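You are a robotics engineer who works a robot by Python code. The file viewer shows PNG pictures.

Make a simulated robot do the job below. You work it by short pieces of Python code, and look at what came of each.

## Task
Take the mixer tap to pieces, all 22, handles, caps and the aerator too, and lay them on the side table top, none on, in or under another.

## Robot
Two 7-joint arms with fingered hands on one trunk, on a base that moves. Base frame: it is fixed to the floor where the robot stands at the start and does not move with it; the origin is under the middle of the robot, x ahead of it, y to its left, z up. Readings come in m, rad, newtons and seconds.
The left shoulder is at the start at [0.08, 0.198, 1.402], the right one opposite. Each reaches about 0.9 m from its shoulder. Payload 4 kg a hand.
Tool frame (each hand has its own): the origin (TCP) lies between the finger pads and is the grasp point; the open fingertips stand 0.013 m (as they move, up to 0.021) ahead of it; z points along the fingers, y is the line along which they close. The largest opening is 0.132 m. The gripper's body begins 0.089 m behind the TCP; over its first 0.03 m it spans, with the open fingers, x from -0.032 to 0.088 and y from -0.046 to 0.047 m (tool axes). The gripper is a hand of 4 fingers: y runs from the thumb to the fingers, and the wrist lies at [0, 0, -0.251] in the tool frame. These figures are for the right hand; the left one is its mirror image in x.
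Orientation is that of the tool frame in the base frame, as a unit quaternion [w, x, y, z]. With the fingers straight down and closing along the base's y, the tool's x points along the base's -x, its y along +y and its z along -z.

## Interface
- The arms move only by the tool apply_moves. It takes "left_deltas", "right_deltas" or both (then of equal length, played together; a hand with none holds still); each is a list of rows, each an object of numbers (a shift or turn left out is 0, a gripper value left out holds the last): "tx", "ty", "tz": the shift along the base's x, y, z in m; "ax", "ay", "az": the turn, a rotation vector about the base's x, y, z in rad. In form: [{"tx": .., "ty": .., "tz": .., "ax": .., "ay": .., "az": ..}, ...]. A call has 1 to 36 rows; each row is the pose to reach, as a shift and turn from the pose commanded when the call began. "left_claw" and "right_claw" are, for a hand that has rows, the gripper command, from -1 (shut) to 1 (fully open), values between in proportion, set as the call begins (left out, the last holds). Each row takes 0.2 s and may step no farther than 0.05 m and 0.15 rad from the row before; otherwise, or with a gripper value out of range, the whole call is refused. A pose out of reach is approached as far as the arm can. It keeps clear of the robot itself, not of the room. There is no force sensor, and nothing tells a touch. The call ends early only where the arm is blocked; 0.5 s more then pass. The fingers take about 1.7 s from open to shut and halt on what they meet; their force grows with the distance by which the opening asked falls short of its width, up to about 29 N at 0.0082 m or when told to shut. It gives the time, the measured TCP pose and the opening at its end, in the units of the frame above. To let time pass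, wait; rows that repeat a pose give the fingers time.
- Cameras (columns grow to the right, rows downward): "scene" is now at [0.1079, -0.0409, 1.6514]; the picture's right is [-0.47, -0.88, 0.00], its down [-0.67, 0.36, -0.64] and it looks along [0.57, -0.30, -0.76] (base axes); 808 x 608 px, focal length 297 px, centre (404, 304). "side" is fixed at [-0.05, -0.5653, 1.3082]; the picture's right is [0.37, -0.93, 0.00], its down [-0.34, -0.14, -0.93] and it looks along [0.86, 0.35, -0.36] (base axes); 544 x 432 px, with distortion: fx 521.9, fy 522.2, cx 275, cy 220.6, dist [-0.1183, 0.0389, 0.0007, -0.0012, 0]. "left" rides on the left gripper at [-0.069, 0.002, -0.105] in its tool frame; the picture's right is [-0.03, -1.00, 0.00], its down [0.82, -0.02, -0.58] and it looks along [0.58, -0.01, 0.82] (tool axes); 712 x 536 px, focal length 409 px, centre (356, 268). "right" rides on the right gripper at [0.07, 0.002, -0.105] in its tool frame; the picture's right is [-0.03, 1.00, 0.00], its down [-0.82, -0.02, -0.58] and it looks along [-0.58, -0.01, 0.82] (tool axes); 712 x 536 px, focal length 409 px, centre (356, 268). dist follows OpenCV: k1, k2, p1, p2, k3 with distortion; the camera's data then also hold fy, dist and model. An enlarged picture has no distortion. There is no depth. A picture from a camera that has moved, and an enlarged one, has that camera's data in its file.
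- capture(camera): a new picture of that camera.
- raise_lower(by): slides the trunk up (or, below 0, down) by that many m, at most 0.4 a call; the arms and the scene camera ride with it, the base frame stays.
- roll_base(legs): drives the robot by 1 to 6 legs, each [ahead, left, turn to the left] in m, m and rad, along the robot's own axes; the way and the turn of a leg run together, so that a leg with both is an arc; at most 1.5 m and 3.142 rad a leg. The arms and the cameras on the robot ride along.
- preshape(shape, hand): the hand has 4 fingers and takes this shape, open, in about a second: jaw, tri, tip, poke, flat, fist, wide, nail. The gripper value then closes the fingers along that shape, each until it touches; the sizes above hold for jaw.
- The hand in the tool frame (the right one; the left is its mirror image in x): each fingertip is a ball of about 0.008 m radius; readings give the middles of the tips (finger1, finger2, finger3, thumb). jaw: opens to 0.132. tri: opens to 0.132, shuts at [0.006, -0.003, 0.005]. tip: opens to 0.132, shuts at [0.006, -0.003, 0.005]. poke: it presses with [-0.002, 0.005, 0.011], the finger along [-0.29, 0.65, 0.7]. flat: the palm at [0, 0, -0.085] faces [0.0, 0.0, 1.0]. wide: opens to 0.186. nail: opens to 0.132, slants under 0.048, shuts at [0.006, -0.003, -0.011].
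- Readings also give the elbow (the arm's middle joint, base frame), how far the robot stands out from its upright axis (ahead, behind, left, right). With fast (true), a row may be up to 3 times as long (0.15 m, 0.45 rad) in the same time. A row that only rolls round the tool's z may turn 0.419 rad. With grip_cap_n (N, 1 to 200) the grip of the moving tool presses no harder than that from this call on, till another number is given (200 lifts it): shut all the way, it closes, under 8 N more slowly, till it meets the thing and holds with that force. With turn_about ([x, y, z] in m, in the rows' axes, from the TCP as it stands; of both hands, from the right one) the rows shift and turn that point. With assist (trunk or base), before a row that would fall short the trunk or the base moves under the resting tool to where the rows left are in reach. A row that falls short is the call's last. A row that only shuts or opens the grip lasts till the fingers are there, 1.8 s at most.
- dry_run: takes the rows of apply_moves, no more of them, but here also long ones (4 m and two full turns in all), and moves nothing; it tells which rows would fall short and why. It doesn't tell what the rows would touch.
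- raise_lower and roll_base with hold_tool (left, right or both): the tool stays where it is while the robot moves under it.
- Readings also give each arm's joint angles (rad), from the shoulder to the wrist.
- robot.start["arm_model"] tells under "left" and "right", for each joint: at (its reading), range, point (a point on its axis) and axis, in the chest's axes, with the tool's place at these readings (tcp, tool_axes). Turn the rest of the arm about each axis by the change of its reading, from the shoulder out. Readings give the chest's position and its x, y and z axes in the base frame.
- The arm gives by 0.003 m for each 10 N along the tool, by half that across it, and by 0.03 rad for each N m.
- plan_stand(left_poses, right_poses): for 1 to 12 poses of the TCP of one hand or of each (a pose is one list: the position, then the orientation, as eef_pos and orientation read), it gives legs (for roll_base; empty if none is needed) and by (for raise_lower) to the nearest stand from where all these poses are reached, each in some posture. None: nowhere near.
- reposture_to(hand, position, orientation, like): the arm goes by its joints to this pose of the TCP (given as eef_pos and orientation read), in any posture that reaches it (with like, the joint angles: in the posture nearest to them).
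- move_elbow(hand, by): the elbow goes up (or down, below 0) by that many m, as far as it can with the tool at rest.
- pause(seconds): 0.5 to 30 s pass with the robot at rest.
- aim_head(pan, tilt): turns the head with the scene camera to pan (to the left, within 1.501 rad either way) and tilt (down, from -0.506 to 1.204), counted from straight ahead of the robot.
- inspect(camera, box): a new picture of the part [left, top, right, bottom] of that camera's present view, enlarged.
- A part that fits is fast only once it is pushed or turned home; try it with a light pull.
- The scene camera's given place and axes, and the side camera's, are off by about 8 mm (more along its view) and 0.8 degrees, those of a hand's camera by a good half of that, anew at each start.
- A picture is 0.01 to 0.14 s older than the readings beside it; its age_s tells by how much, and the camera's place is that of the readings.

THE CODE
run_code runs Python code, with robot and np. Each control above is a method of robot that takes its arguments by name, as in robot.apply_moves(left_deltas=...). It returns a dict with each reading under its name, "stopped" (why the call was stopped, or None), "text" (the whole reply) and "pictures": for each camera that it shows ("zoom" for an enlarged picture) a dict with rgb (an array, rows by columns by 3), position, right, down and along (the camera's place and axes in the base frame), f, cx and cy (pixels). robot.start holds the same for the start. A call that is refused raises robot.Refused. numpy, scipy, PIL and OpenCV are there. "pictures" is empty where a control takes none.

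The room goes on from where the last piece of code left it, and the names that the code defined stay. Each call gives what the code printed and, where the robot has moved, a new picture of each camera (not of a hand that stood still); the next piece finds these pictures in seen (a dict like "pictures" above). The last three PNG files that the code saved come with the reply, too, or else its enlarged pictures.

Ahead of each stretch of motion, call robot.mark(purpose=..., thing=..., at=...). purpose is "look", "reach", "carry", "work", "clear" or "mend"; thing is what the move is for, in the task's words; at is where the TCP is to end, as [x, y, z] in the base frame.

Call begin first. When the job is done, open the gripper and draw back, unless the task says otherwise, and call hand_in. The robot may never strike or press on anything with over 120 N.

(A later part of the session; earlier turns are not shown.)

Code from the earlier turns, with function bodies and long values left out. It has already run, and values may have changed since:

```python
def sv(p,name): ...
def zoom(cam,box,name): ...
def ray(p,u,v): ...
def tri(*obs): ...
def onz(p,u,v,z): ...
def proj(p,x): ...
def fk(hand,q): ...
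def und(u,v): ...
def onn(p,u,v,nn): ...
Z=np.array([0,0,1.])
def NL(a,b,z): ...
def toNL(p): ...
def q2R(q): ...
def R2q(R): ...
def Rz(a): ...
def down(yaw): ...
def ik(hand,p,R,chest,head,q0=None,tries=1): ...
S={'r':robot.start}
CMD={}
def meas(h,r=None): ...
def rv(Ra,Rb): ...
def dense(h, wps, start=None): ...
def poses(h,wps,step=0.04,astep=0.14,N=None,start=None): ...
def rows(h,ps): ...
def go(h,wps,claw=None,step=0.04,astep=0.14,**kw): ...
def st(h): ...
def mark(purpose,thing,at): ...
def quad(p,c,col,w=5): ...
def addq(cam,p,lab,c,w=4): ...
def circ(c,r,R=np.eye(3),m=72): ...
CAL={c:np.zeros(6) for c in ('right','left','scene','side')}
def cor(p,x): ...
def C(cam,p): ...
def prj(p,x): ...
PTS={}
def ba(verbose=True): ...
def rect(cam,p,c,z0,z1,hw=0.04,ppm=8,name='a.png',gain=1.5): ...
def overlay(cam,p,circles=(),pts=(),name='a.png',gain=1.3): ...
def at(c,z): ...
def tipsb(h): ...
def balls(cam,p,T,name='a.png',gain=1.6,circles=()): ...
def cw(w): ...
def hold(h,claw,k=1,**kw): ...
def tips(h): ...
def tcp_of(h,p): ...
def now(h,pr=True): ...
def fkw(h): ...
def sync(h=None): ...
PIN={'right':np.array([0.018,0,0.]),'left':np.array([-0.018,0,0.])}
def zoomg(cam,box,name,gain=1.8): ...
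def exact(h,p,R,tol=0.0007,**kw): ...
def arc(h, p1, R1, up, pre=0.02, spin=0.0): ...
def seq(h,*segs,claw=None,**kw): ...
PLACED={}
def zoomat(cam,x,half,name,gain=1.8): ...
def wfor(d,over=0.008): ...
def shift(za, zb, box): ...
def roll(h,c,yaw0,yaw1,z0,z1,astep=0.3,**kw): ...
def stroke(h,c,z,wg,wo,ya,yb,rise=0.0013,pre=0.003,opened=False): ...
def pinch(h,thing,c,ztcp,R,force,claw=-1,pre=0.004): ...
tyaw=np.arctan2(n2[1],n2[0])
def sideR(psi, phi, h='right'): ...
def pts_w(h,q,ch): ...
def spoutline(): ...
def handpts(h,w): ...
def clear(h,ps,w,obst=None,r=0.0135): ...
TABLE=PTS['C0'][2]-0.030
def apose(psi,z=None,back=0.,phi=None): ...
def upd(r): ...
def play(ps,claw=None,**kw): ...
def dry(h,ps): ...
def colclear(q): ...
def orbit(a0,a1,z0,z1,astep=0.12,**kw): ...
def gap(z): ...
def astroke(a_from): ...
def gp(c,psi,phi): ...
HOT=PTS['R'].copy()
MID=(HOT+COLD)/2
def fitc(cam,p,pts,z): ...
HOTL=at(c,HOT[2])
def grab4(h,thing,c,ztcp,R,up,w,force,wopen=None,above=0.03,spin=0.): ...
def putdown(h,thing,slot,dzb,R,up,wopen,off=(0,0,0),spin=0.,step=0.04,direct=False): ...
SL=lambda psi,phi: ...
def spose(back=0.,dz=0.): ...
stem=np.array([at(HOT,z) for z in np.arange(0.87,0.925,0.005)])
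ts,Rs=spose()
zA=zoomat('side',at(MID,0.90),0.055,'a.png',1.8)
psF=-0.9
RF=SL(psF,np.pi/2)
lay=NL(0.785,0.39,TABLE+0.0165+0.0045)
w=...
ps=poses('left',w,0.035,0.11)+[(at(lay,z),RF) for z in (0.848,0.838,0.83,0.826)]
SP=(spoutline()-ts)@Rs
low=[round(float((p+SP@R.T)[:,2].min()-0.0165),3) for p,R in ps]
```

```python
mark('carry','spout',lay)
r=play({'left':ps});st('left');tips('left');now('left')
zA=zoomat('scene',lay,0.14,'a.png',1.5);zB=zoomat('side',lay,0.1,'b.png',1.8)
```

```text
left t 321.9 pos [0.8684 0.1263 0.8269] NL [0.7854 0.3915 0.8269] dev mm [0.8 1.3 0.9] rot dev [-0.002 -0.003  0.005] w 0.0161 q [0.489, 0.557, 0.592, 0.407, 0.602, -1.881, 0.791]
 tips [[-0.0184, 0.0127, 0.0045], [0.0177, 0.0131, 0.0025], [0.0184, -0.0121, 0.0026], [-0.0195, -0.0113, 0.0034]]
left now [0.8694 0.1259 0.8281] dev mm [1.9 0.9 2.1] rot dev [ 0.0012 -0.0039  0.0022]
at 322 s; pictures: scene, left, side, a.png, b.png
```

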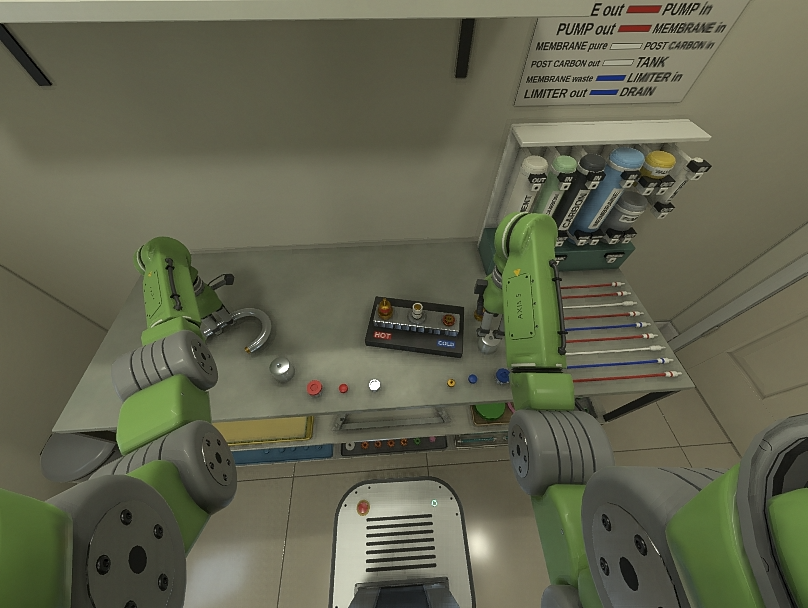

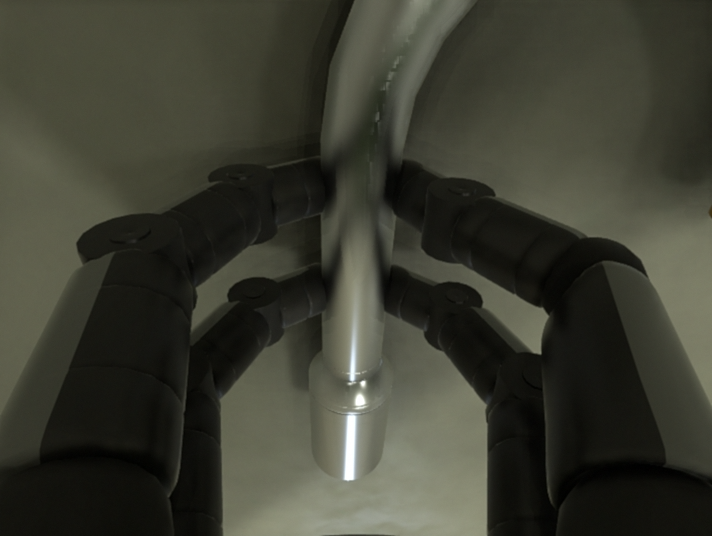

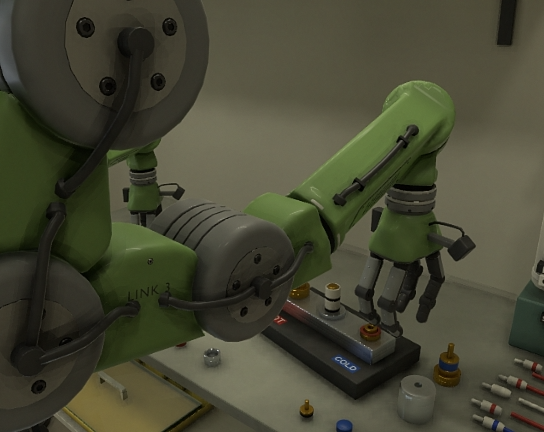

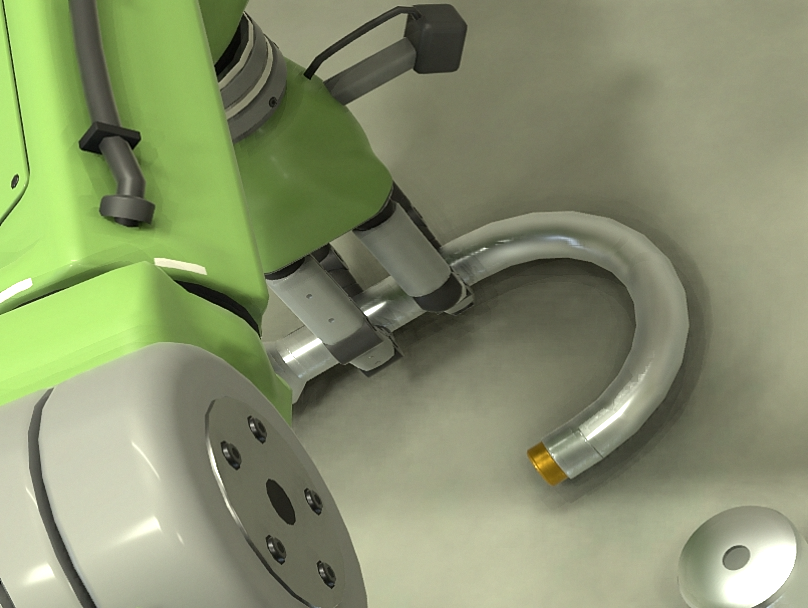

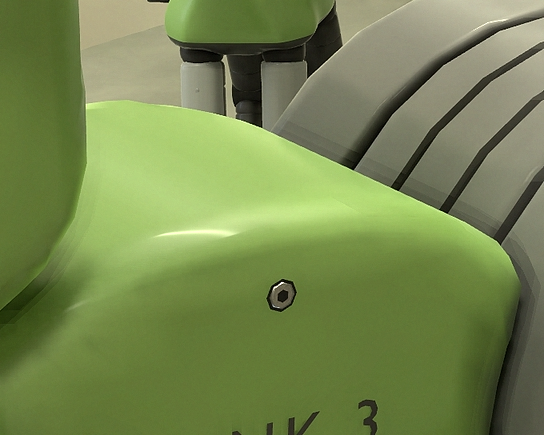

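```python
PLACED['spout']=lay
sync('left');p0=CMD['left'][0];go('left',[(at(p0,0.8215),RF)],step=0.004);now('left')
mark('clear','spout',at(p0,0.88))
hold('left',cw(0.045));tips('left')
r=upd(robot.raise_lower(by=0.055));sync();st('left')
zA=zoomat('scene',lay,0.14,'a.png',1.5)
camL=lambda a: down(a-0.318)     # left hand down, camera toward direction a (from the table's normal)
YS=-2.2-0.318
t=at(HOTL,0.8735)
ps=poses('left',arc('left',at(HOTL,0.945),down(YS),0.96),0.04)
print(dry('left',ps))
mark('reach','hot headgear',t)
r=play({'left':ps},{'left':cw(0.045)});st('left');now('left');print(r['text'][r['text'].find('allow')-20:][:120])
zB=zoomat('left',at(HOT,0.89),0.035,'b.png',1.5);overlay('left',zB,[(at(HOTL,0.8746),0.0205),(at(HOTL,0.8996),0.0145),(at(HOTL,0.923),0.0043)],name='b.png',gain=1.6)
```

```text
left now [0.8675 0.1257 0.8204] dev mm [-1.9 -0.3 -1.1] rot dev [-0.0029  0.0014  0.0034]
 tips [[-0.0173, 0.0306, 0.0054], [0.0182, 0.0306, 0.0043], [0.0186, -0.0301, 0.005], [-0.0189, -0.029, 0.0044]]
left t 325.4 pos [0.8666 0.1252 0.875 ] NL [0.784  0.3899 0.875 ] dev mm [-1.2  0.4 -1.5] rot dev [-0.001  0.     0.002] w 0.044 q [0.489, 0.586, 0.487, 0.494, 0.62, -1.908, 0.803]
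every row is in reach
left t 329.3 pos [ 0.7124 -0.296   0.9433] NL [ 0.7692 -0.0584  0.9433] dev mm [-0.4  1.1 -1.7] rot dev [ 0.002 -0.006 -0.002] w 0.0438 q [-0.368, 0.25, 0.934, 0.635, 0.826, -2.285, 0.567]
left now [ 0.7123 -0.2966  0.9446] dev mm [-0.5  0.5 -0.4] rot dev [ 0.0019 -0.0055 -0.0051]
1.1784]
left joints allow a turn about the tool's z of: [3.84, -2.618]
trunk travel left (down, up): [-0.765, 0.075]
rob
at 329 s; pictures: scene, right, left, side, a.png, b.png
```

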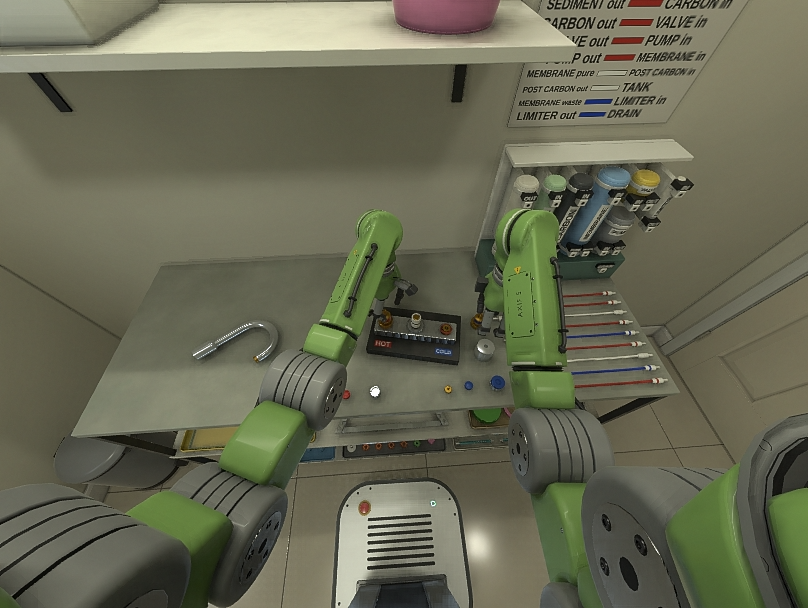

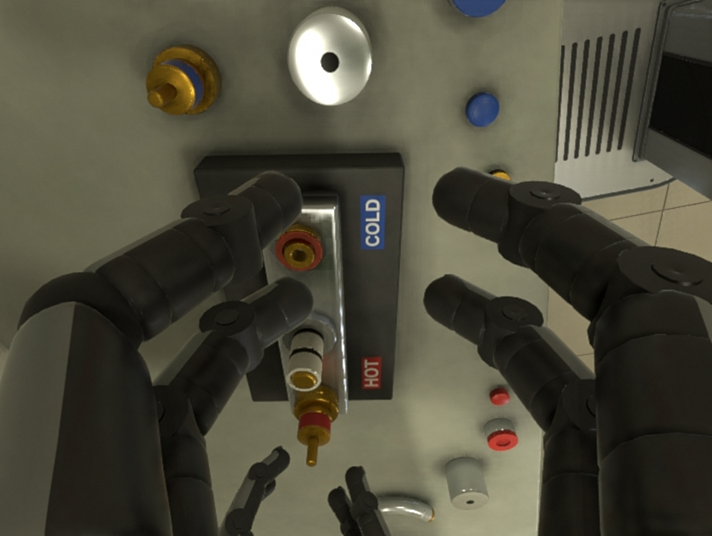

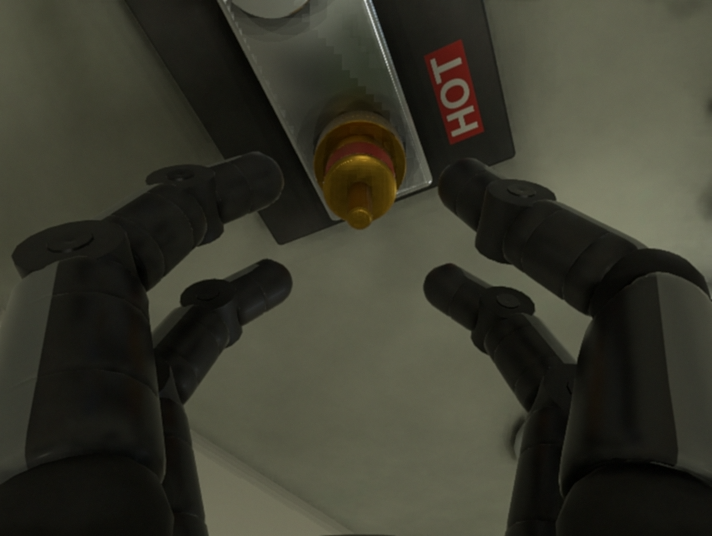

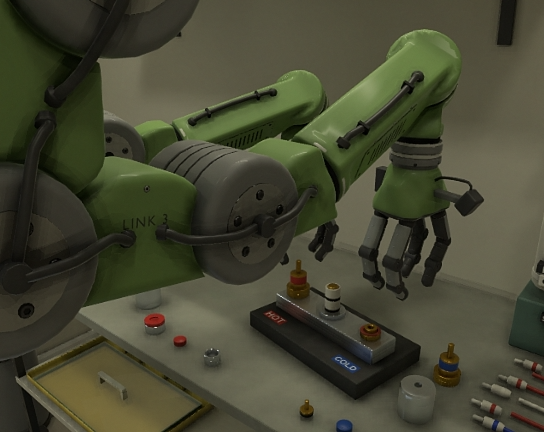

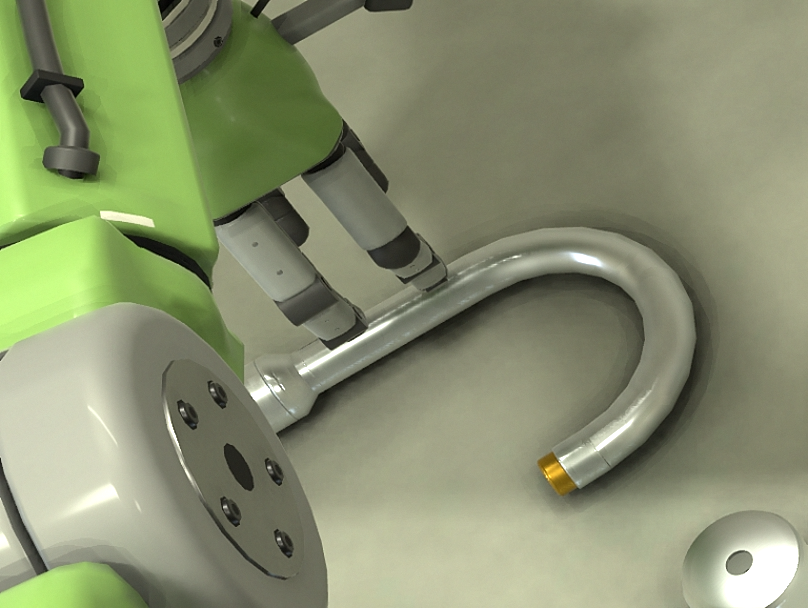

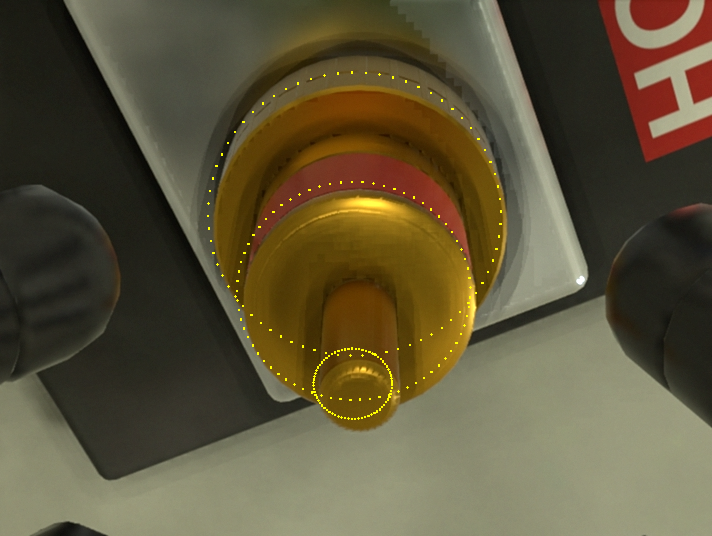

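```python
c2,rr=fitc('left',zB,[(214,228),(506,228),(360,86),(255,128),(465,128)],0.8746);print(c2,rr,(c2-HOTL)[:2]*1e3)
addq('left',seen['left'],'H',[(454,143),(424,55),(461,39),(485,132)],3)
ba(False);print({k:(v*1e3).round(1) for k,v in CAL.items()},PTS['B'],PTS['R'])
HOTL=at((HOTL+c2)/2,HOT[2]);print(HOTL)
t=at(HOTL,0.8735);RS=down(YS)
sync('left');go('left',[(t+Z*0.004,RS)],step=0.015);sync('left');go('left',[(t,RS)]);now('left')
r=hold('left',cw(wfor(0.041)),grip_cap_n=200);tips('left');z0=now('left')[0][2]
j7=r['left_joint angles'][6];YB=YS+2.86-j7;YA=YS-2.86-j7;print(j7,YA,YB)
zs0=zoomat('side',at(HOT,0.90),0.045,'a.png')
mark('work','hot headgear',t+Z*0.006)
r=roll('left',HOTL,YS,YB,0.8735,0.8745,astep=0.2);tips('left');now('left');st('left')
zs1=zoomat('side',at(HOT,0.90),0.045,'b.png');zC=zoomat('left',at(HOT,0.88),0.035,'c.png',1.6)
```

```text
[ 0.7137549  -0.29550669  0.8746    ] 0.020555090855865654 [0.92560897 1.57813155]
{'right': array([-3.5, -1.9,  6.1,  3.7,  1.4,  2.4]), 'left': array([-0.4,  2.9,  1.9,  9.8, -6.3, -3.7]), 'scene': array([ 5.4, -0.4, 16.5, -4.3,  7.2,  2.9]), 'side': array([-3.9,  1.5, -0.4,  7.3, -2.9,  5.4])} [ 0.62944585 -0.44343096  0.94044934] [ 0.71290598 -0.29655914  0.94044099]
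[ 0.7132921  -0.29629575  0.94036441]
left now [ 0.7127 -0.2945  0.8748] dev mm [-0.6  1.8  1.3] rot dev [-0.0019 -0.0017 -0.0065]
 tips [[-0.0182, 0.0176, 0.0048], [0.0179, 0.0177, 0.0034], [0.0183, -0.0155, 0.0036], [-0.0206, -0.0149, 0.0053]]
left now [ 0.7126 -0.2944  0.8733] dev mm [-0.7  1.9 -0.2] rot dev [-0.0042  0.0003 -0.0082]
0.419 -5.797 -0.07700000000000035
 tips [[-0.0178, 0.017, 0.0038], [0.0176, 0.0171, 0.004], [0.0183, -0.0155, 0.0036], [-0.0201, -0.0148, 0.0034]]
left now [ 0.7138 -0.2962  0.8756] dev mm [0.5 0.1 1.1] rot dev [-0.0062 -0.0009  0.0018]
left t 335.8 pos [ 0.7119 -0.2965  0.8745] NL [ 0.7689 -0.059   0.8745] dev mm [-1.4 -0.2  0. ] rot dev [-0.006 -0.002  0.005] w 0.0192 q [-0.361, 0.23, 1.018, 0.316, 0.609, -1.89, 2.786]
at 336 s; pictures: scene, left, side, a.png, b.png, c.png
```

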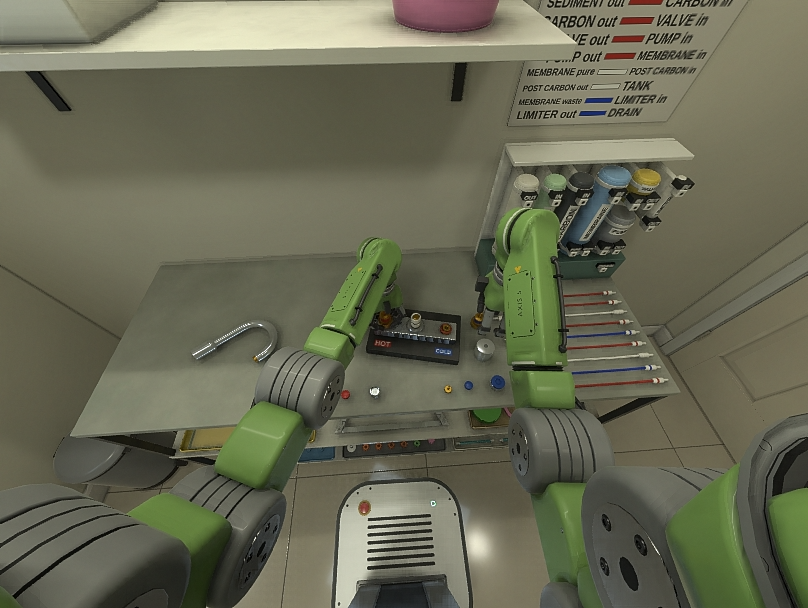

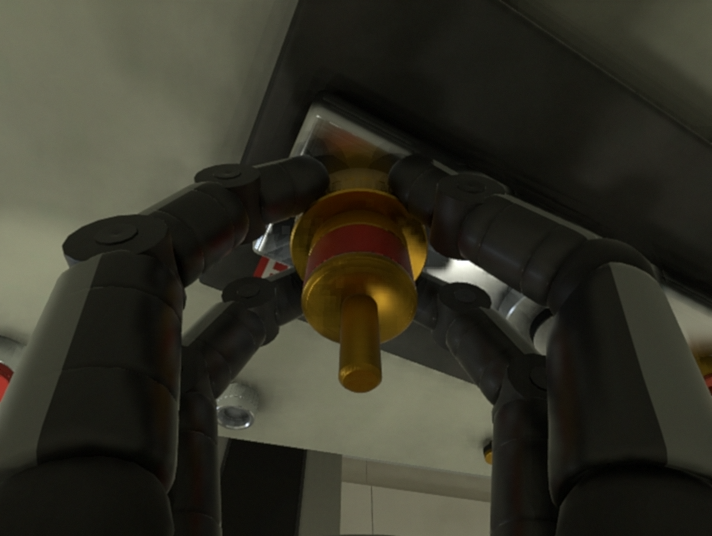

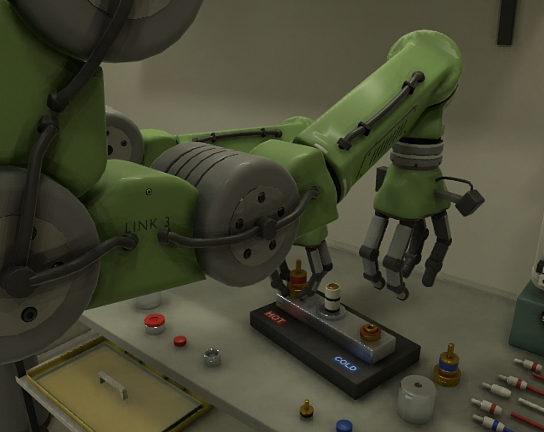

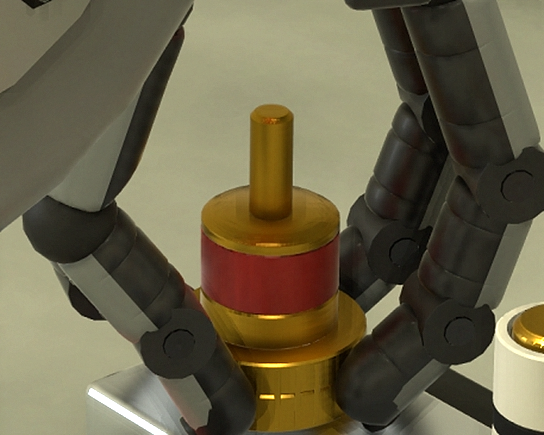

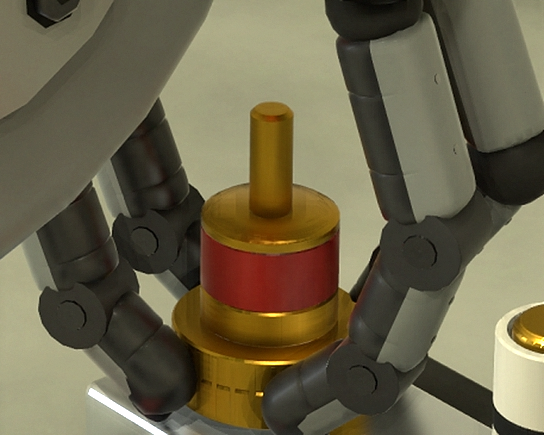

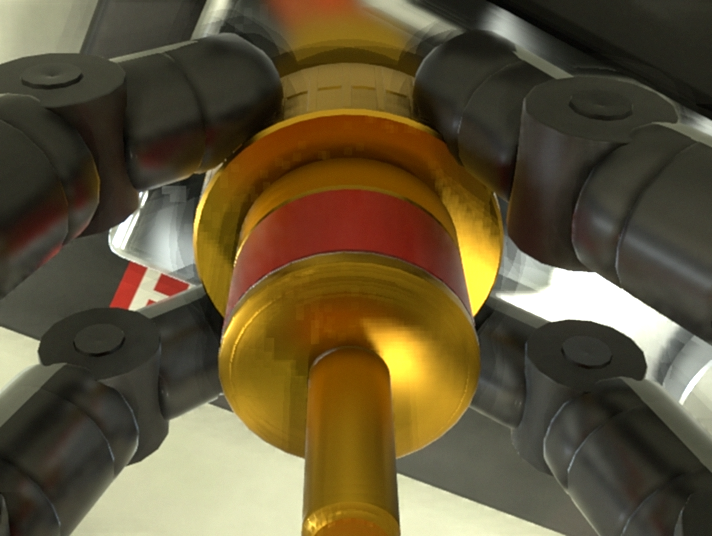

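```python
YA=YB-5.6;z=0.874
robot_cap=18
def stroke(h,c,z,wg,wo,ya,yb,rise=0.0016,pre=0.003,cap=18):
    play({h:[(at(c,z),CMD[h][1])]*2},{h:cw(wo)});sync(h)
    roll(h,c,yb,ya,z,z,astep=0.4)
    hold(h,cw(wg),grip_cap_n=cap);z0=now(h)[0][2];zc=CMD[h][0][2]
    roll(h,c,ya,yb,zc+pre*0.5,zc+rise+pre,astep=0.35);tips(h);now(h)
ups=[]
for k in range(3):
    stroke('left',HOTL,z,wfor(0.041),0.036,YA,YB);z+=0.0016
    zs=zoomat('side',at(HOT,0.90),0.045,'b.png');s=shift(zs0,zs,(245,95,300,160));ups.append(s[1]/4.45);print('shift',s,'up mm',ups,S['r']['left_joint angles'])
    if s[1]/4.45>0.7+1.6*(k+1)+1.2: break
zC=zoomat('left',at(HOT,0.88),0.035,'c.png',1.6)
```

```text
left now [ 0.7118 -0.2961  0.8733] dev mm [-1.5  0.2 -0.7] rot dev [0.0053 0.0074 0.0026]
 tips [[-0.0179, 0.0129, 0.0037], [0.0184, 0.0087, 0.0033], [0.0186, -0.011, 0.0044], [-0.0202, -0.0123, 0.0037]]
left now [ 0.7123 -0.2963  0.8756] dev mm [-1.  0. -3.] rot dev [0.0046 0.0008 0.0068]
shift (-1, 9, 0.96) up mm [2.0224719101123596] [-0.368, 0.236, 1.045, 0.279, 0.604, -1.897, 2.8]
left now [ 0.7128 -0.2953  0.874 ] dev mm [-0.4  1.  -1.6] rot dev [ 0.0026  0.0063 -0.003 ]
 tips [[-0.0181, 0.0164, 0.0044], [0.0177, 0.015, 0.0028], [0.0177, -0.016, 0.0024], [-0.0191, -0.0182, 0.0033]]
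left now [ 0.7135 -0.2951  0.8754] dev mm [ 0.2  1.1 -4.8] rot dev [ 0.006   0.0048 -0.0044]
shift (0, 17, 0.95) up mm [2.0224719101123596, 3.8202247191011236] [-0.367, 0.236, 1.093, 0.223, 0.599, -1.888, 2.782]
left now [ 0.712  -0.2961  0.8756] dev mm [-1.3  0.2 -1.6] rot dev [-0.0001  0.      0.0034]
 tips [[-0.0178, 0.0174, 0.0055], [0.0168, 0.015, 0.0052], [0.0182, -0.0153, 0.005], [-0.0196, -0.0164, 0.0035]]
left now [ 0.7133 -0.2957  0.8774] dev mm [ 0.   0.6 -4.4] rot dev [0.0037 0.0041 0.006 ]
shift (0, 21, 0.96) up mm [2.0224719101123596, 3.8202247191011236, 4.719101123595506] [-0.367, 0.246, 1.176, 0.096, 0.581, -1.838, 2.768]
at 366 s; pictures: scene, left, side, b.png, c.png
```

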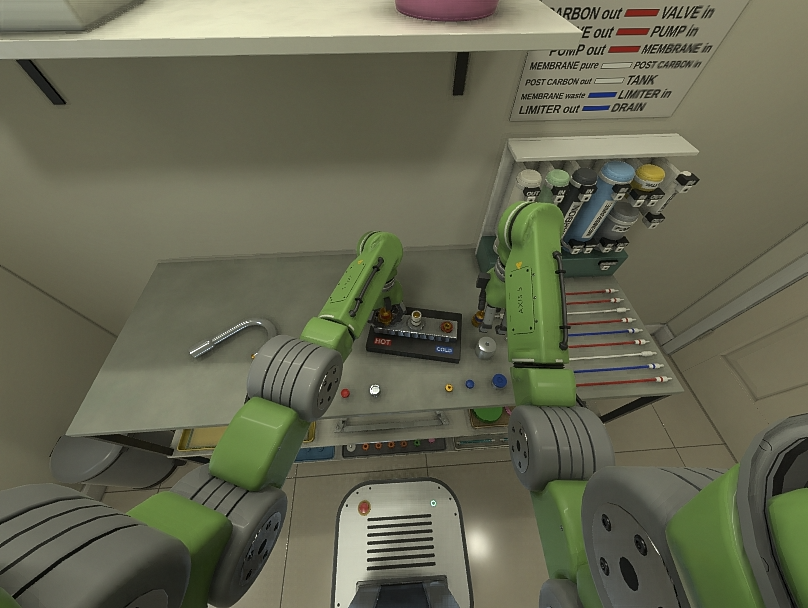

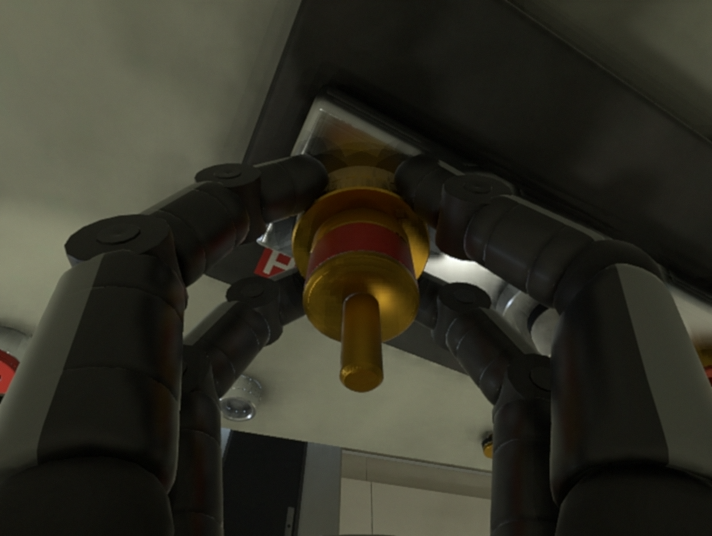

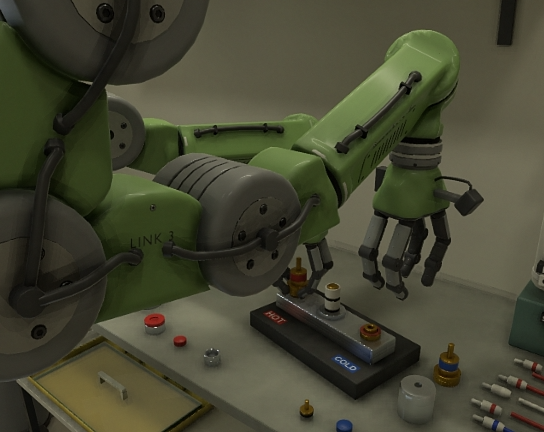

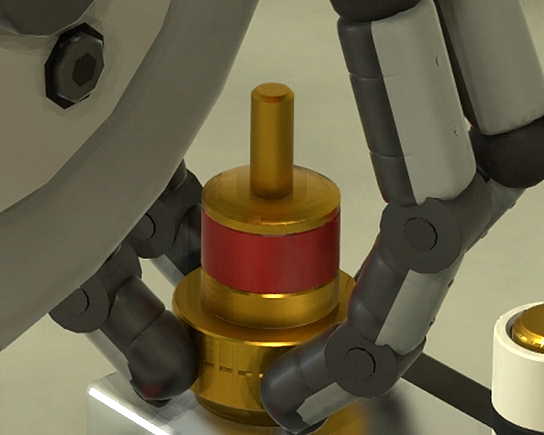

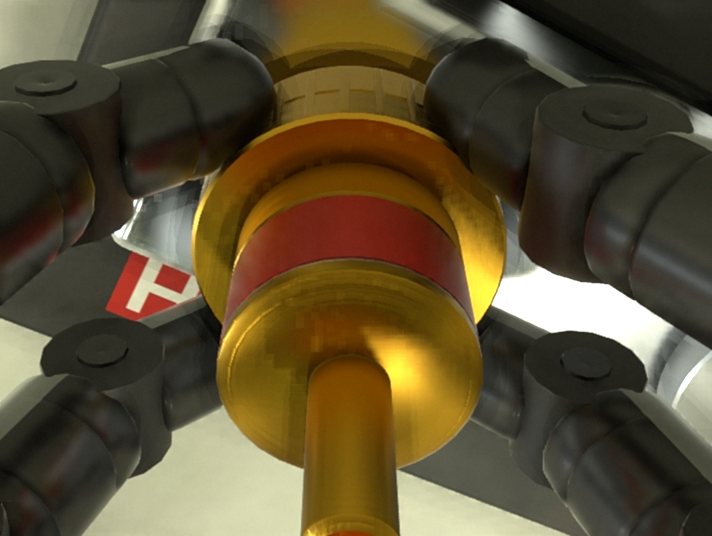

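```python
stroke('left',HOTL,0.8782,wfor(0.041),0.036,YA,YB,cap=24)
zs=zoomat('side',at(HOT,0.90),0.045,'b.png');s=shift(zs0,zs,(245,95,300,160));print(s,s[1]/4.4);st('left')
zC=zoomat('left',at(HOT,0.88),0.035,'c.png',1.6)
```

```text
left now [ 0.7123 -0.2975  0.8783] dev mm [-1.  -1.2  0.1] rot dev [ 0.0023 -0.0039  0.0018]
 tips [[-0.0174, 0.0186, 0.0036], [0.018, 0.012, 0.0029], [0.0177, -0.0121, 0.0025], [-0.0185, -0.0194, 0.004]]
left now [ 0.7125 -0.2962  0.8834] dev mm [-0.8  0.1  0.6] rot dev [-0.0042  0.0022  0.0018]
(8, 53, 0.96) 12.045454545454545
left t 376.9 pos [ 0.7113 -0.2972  0.8819] NL [ 0.7686 -0.0599  0.8819] dev mm [-2.  -0.9 -0.9] rot dev [-0.004  0.     0.003] w 0.0242 q [-0.367, 0.258, 1.223, 0.021, 0.569, -1.808, 2.749]
at 377 s; pictures: scene, left, side, b.png, c.png
```

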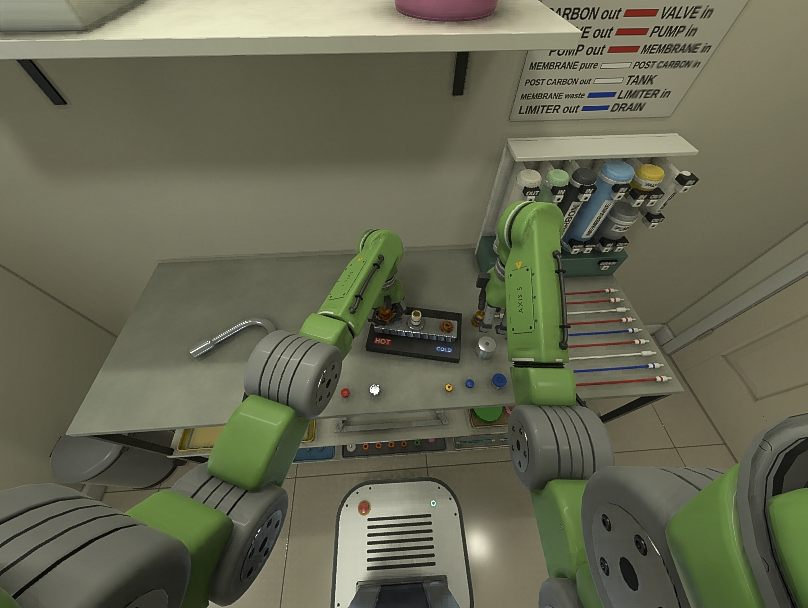

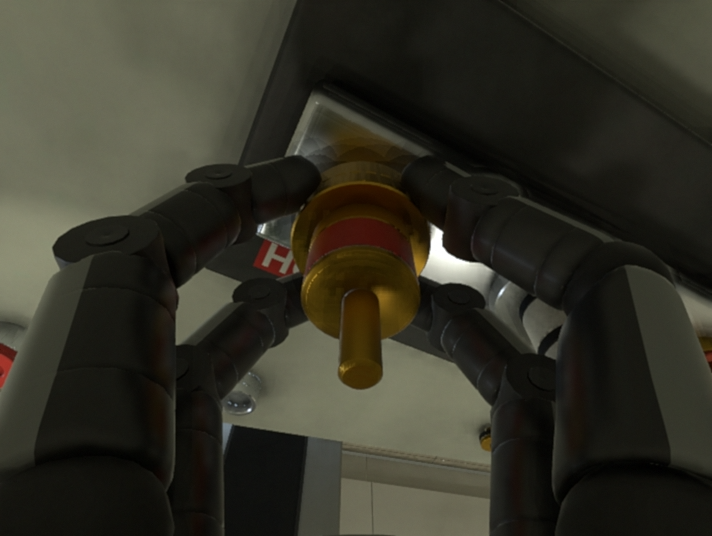

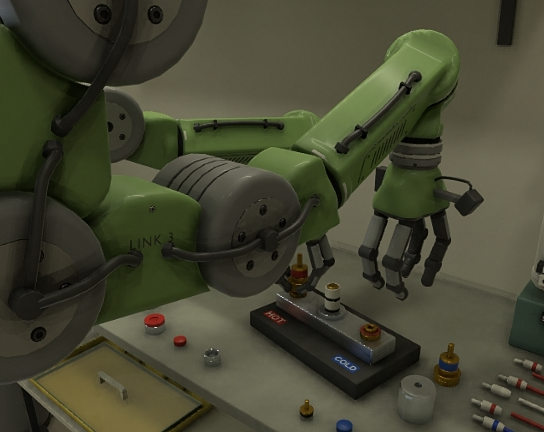

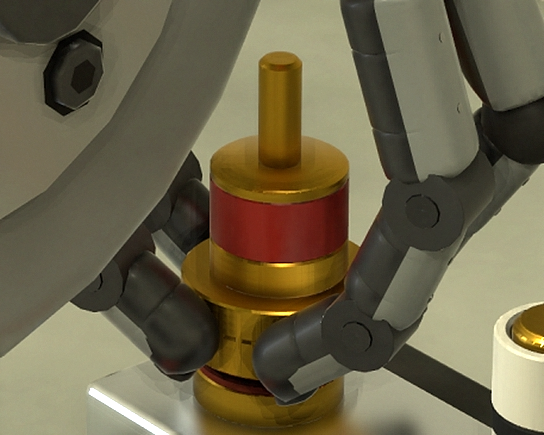

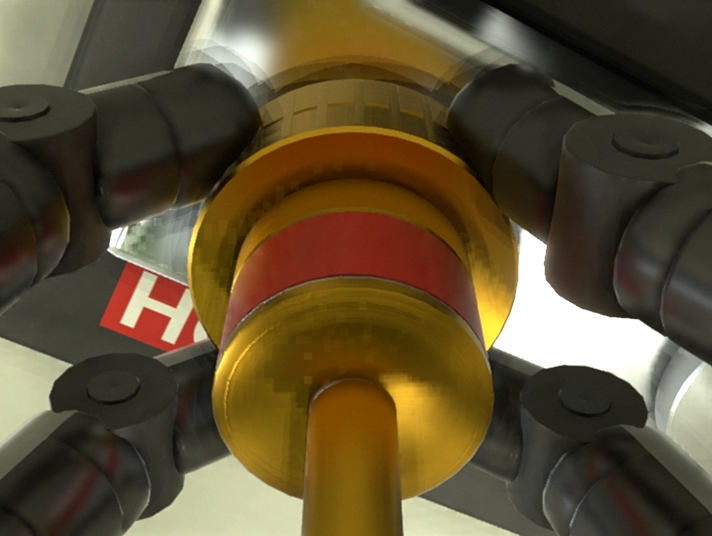

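```python
RB=down(YB);RH=down(tyaw-np.pi/2)
mark('work','hot headgear',at(HOTL,0.93))
r=go('left',[(at(HOTL,0.932),RB)],step=0.009,grip_cap_n=14);tips('left');now('left')
zA=zoomat('side',at(HOT,0.905),0.055,'a.png')
```

```text
tips [[-0.0182, 0.0205, 0.0041], [0.0183, 0.0127, 0.0029], [0.0175, -0.013, 0.0037], [-0.0185, -0.0194, 0.004]]
left now [ 0.7131 -0.2974  0.933 ] dev mm [-0.2 -1.2  1. ] rot dev [-0.0028  0.001  -0.0049]
at 379 s; pictures: scene, left, side, a.png
```

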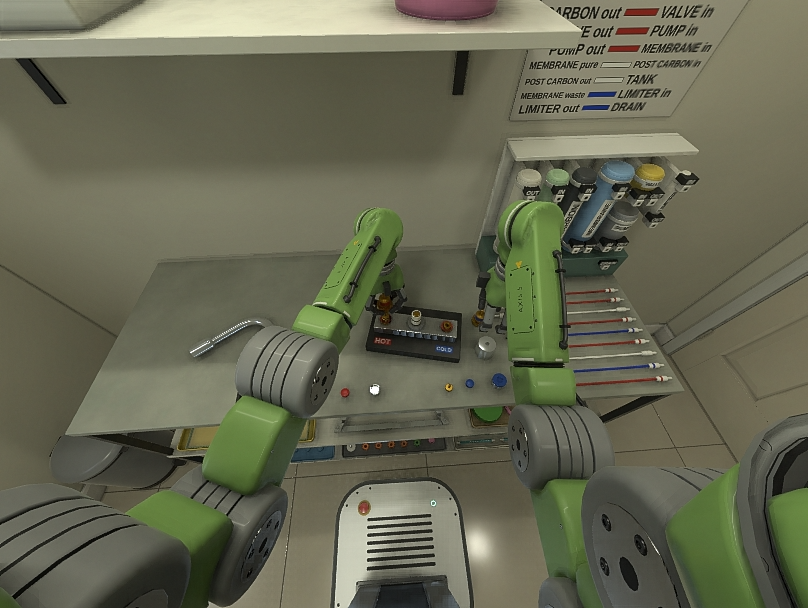

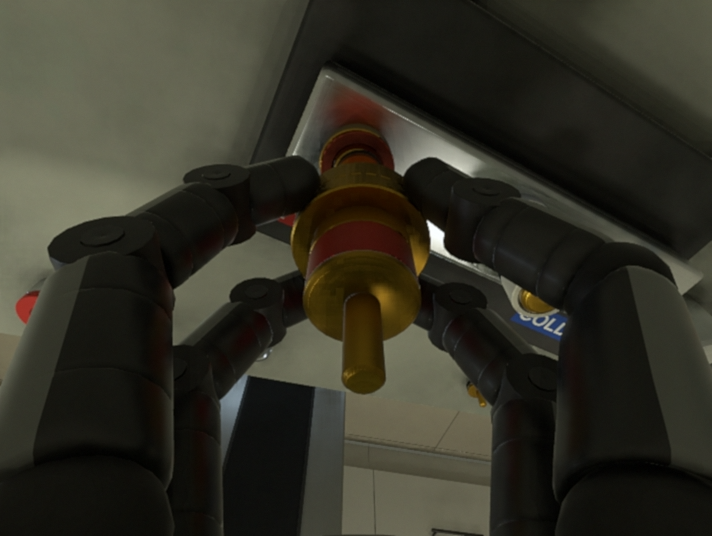

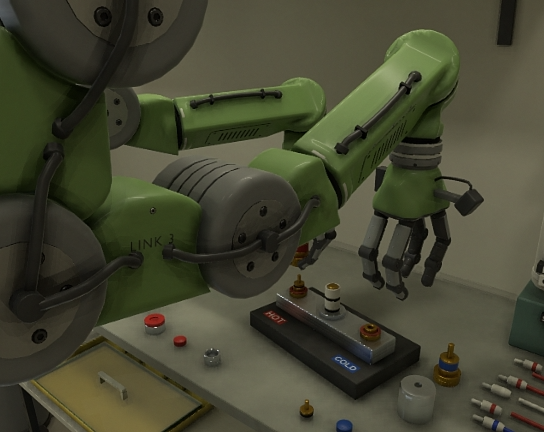

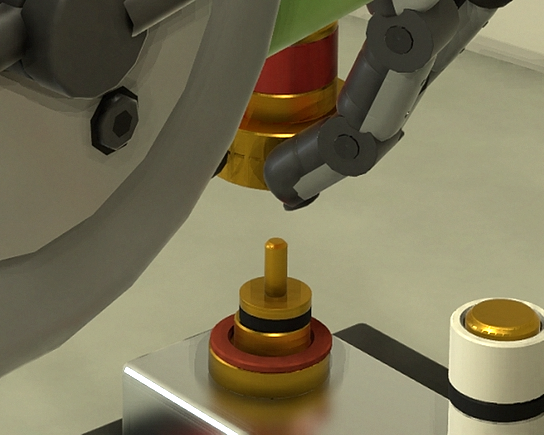

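```python
putdown('left','hot headgear',NL(0.815,0.165,TABLE),0.0135,RH,0.935,0.048)
tH=at(HOTL,0.921)-RH@PIN['left']
mark('reach','hot plunger',tH-Z*0.026)
play({'left':poses('left',[(CMD['left'][0]+Z*0.075,RH)],0.025)})
r=seq('left',(arc('left',tH,RH,0.93),0.04),claw=cw(0.02));now('left');st('left')
zC=zoomat('left',at(HOT,0.88),0.025,'c.png',1.3);overlay('left',zC,[(at(HOTL,0.8806),0.0095),(at(HOTL,0.8676),0.016),(at(HOTL,0.8956),0.003)],name='c.png',gain=1.6)
zA=zoomat('side',at(HOT,0.88),0.025,'a.png');rect('side',zA,HOTL,0.85,0.905,hw=0.025,ppm=12,name='a.png',gain=1.6)
```

```text
left now [ 0.8252 -0.1006  0.8144] dev mm [ 0.3 -0.3 -0.8] rot dev [-0.0044  0.0018  0.0023]
 tips [[-0.0182, 0.0205, 0.0041], [0.0183, 0.0127, 0.0029], [0.0175, -0.013, 0.0037], [-0.0185, -0.0194, 0.004]]
left now [ 0.7214 -0.281   0.9212] dev mm [-0.7 -0.3  0.2] rot dev [ 0.0014  0.0029 -0.0053]
left t 389.6 pos [ 0.7203 -0.2788  0.9212] NL [ 0.7714 -0.0396  0.9212] dev mm [-1.9  1.8  0.2] rot dev [ 0.001  0.003 -0.   ] w 0.0188 q [-0.33, 0.211, 1.19, 0.274, 0.698, -2.066, 0.831]
at 390 s; pictures: scene, left, side, c.png, a.png
```

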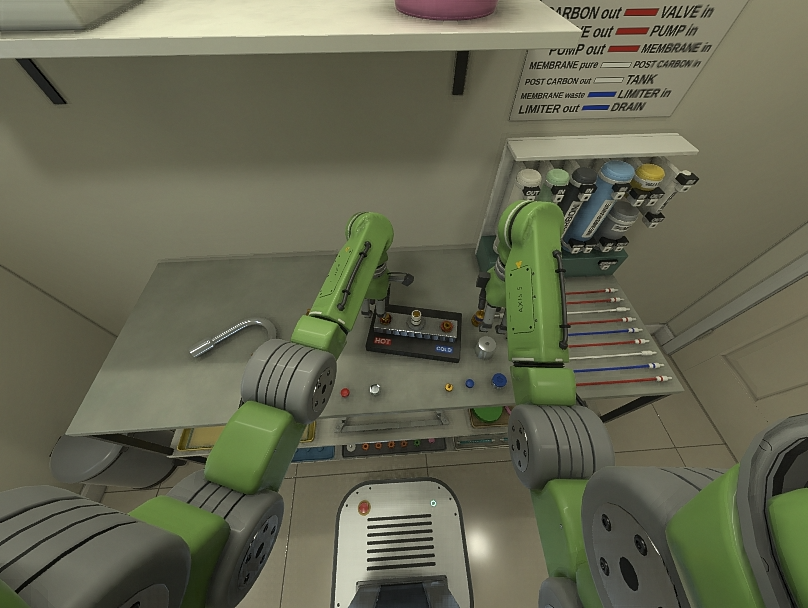

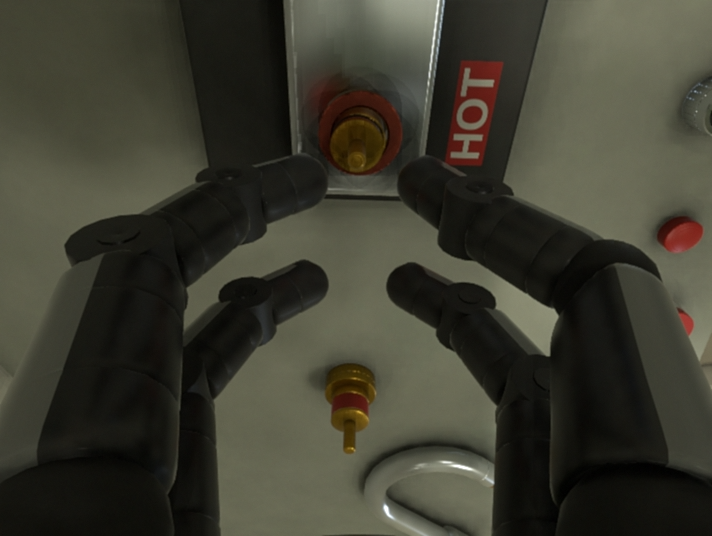

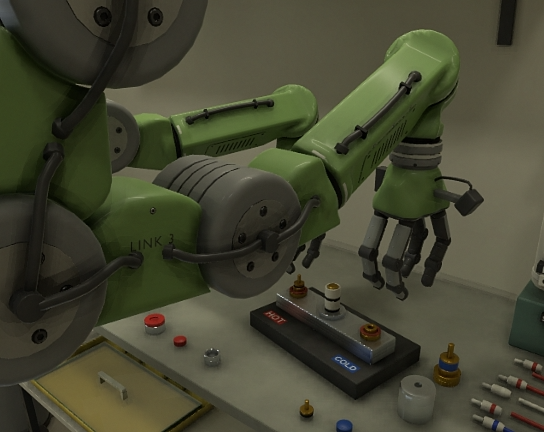

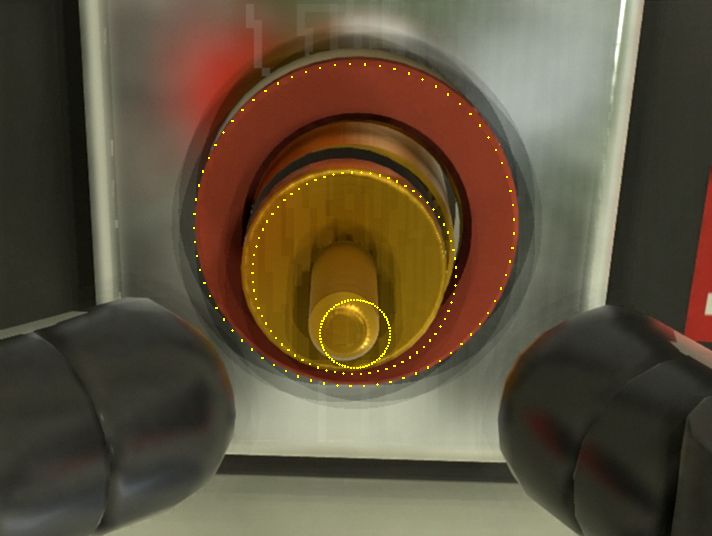

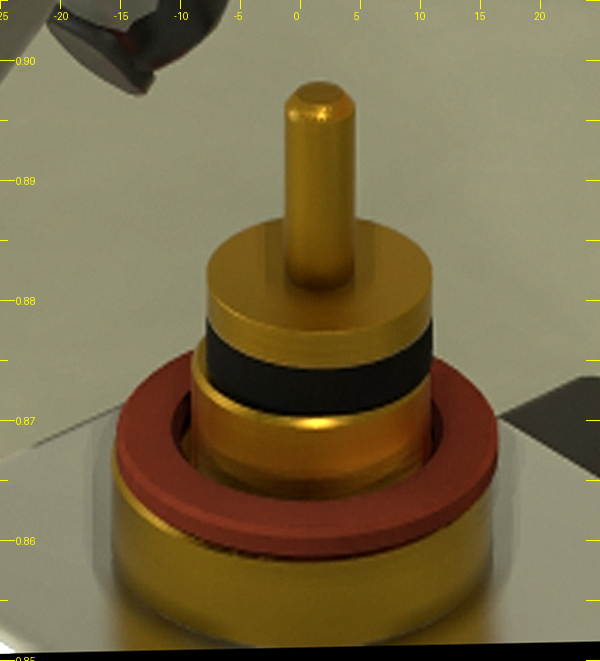

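```python
pj=onz(C('left',zC),343,329,0.8965);print((pj-at(HOTL,0.8965))*1e3)
t=pinch('left','hot plunger',pj,0.8965,RH,8)
mark('work','hot plunger',t+Z*0.025)
r=go('left',[(t+Z*0.025,RH)],step=0.006);tips('left');now('left')
zA=zoomat('side',at(HOT,0.89),0.035,'a.png');zC=zoomat('left',at(HOT,0.885),0.03,'c.png',1.8)
```

```text
[ 0.50790328 -1.20424783  0.        ]
left now [ 0.7237 -0.282   0.8975] dev mm [ 1.  -0.1  1. ] rot dev [ 0.0014 -0.0039  0.007 ]
 tips [[-0.0185, 0.0115, 0.0057], [0.018, 0.0075, 0.0049], [0.0186, -0.0051, 0.0051], [-0.0183, -0.0083, 0.0052]]
left now [ 0.7236 -0.2819  0.898 ] dev mm [ 0.9 -0.1  1.5] rot dev [ 0.0007 -0.0046  0.0071]
 tips [[-0.0185, 0.0115, 0.0057], [0.018, 0.0082, 0.0036], [0.0182, -0.0048, 0.0046], [-0.0183, -0.0083, 0.0052]]
left now [ 0.7231 -0.2818  0.9227] dev mm [0.5 0.  1.2] rot dev [ 0.0002 -0.004   0.0065]
at 394 s; pictures: scene, left, side, a.png, c.png
```

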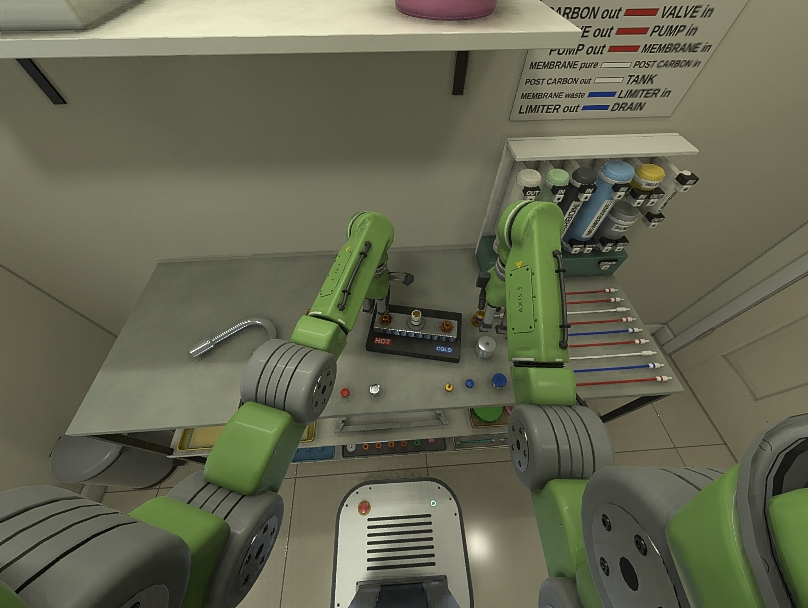

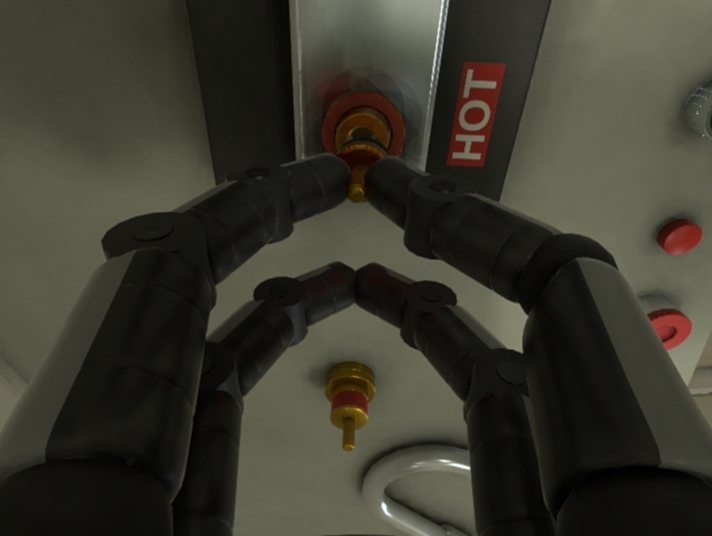

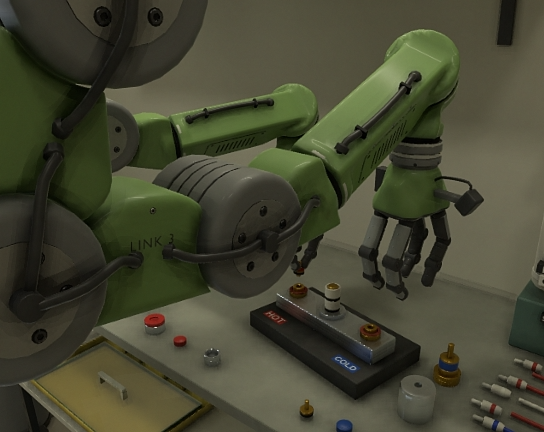

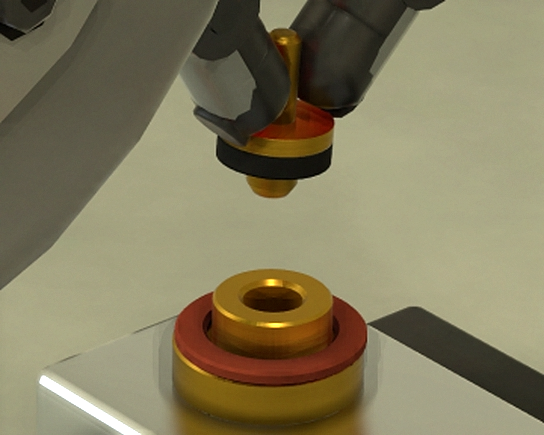

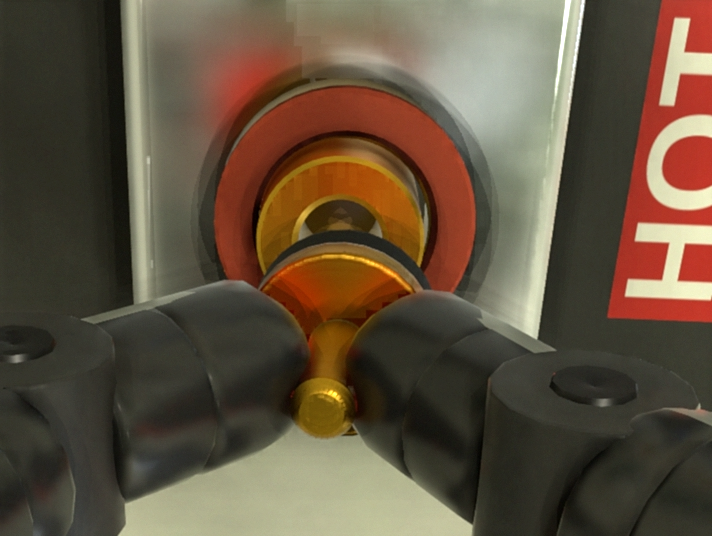

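```python
cw_,rr=fitc('left',zC,[(214,205),(476,205),(345,86),(255,113),(437,113)],0.8683);print(cw_,rr,(cw_-HOTL)[:2]*1e3)
putdown('left','hot plunger',NL(0.675,0.06,TABLE),0.0295,RH,0.925,0.036,off=PIN['left'])
zB=zoomat('left',at(PLACED['hot plunger'],0.815),0.03,'b.png',1.8)
t=grab4('left','hot red washer',cw_,0.8718,RH,0.91,0.0,8,above=0.02)
zA=zoomat('side',at(HOT,0.875),0.03,'a.png');zC=zoomat('left',at(HOT,0.868),0.028,'c.png',1.8)
```

```text
[ 0.71385022 -0.29731244  0.8683    ] 0.016142810840487548 [ 0.55812071 -1.01669078]
left now [ 0.669  -0.1372  0.8305] dev mm [ 0.3  1.3 -0.7] rot dev [-0.001  -0.0064 -0.0011]
 tips [[-0.0185, 0.0115, 0.0057], [0.018, 0.0082, 0.0036], [0.0182, -0.0048, 0.0046], [-0.0183, -0.0083, 0.0052]]
left now [ 0.7149 -0.2977  0.8752] dev mm [ 1.1 -0.4  3.4] rot dev [-0.004  -0.0042 -0.001 ]
 tips [[-0.0179, 0.011, 0.0033], [0.0183, 0.0102, 0.0024], [0.0183, -0.0106, 0.0028], [-0.0188, -0.0128, 0.0027]]
left now [ 0.7143 -0.2962  0.8725] dev mm [0.5 1.1 0.7] rot dev [-0.0047 -0.002  -0.0015]
at 402 s; pictures: scene, left, side, b.png, a.png, c.png
```

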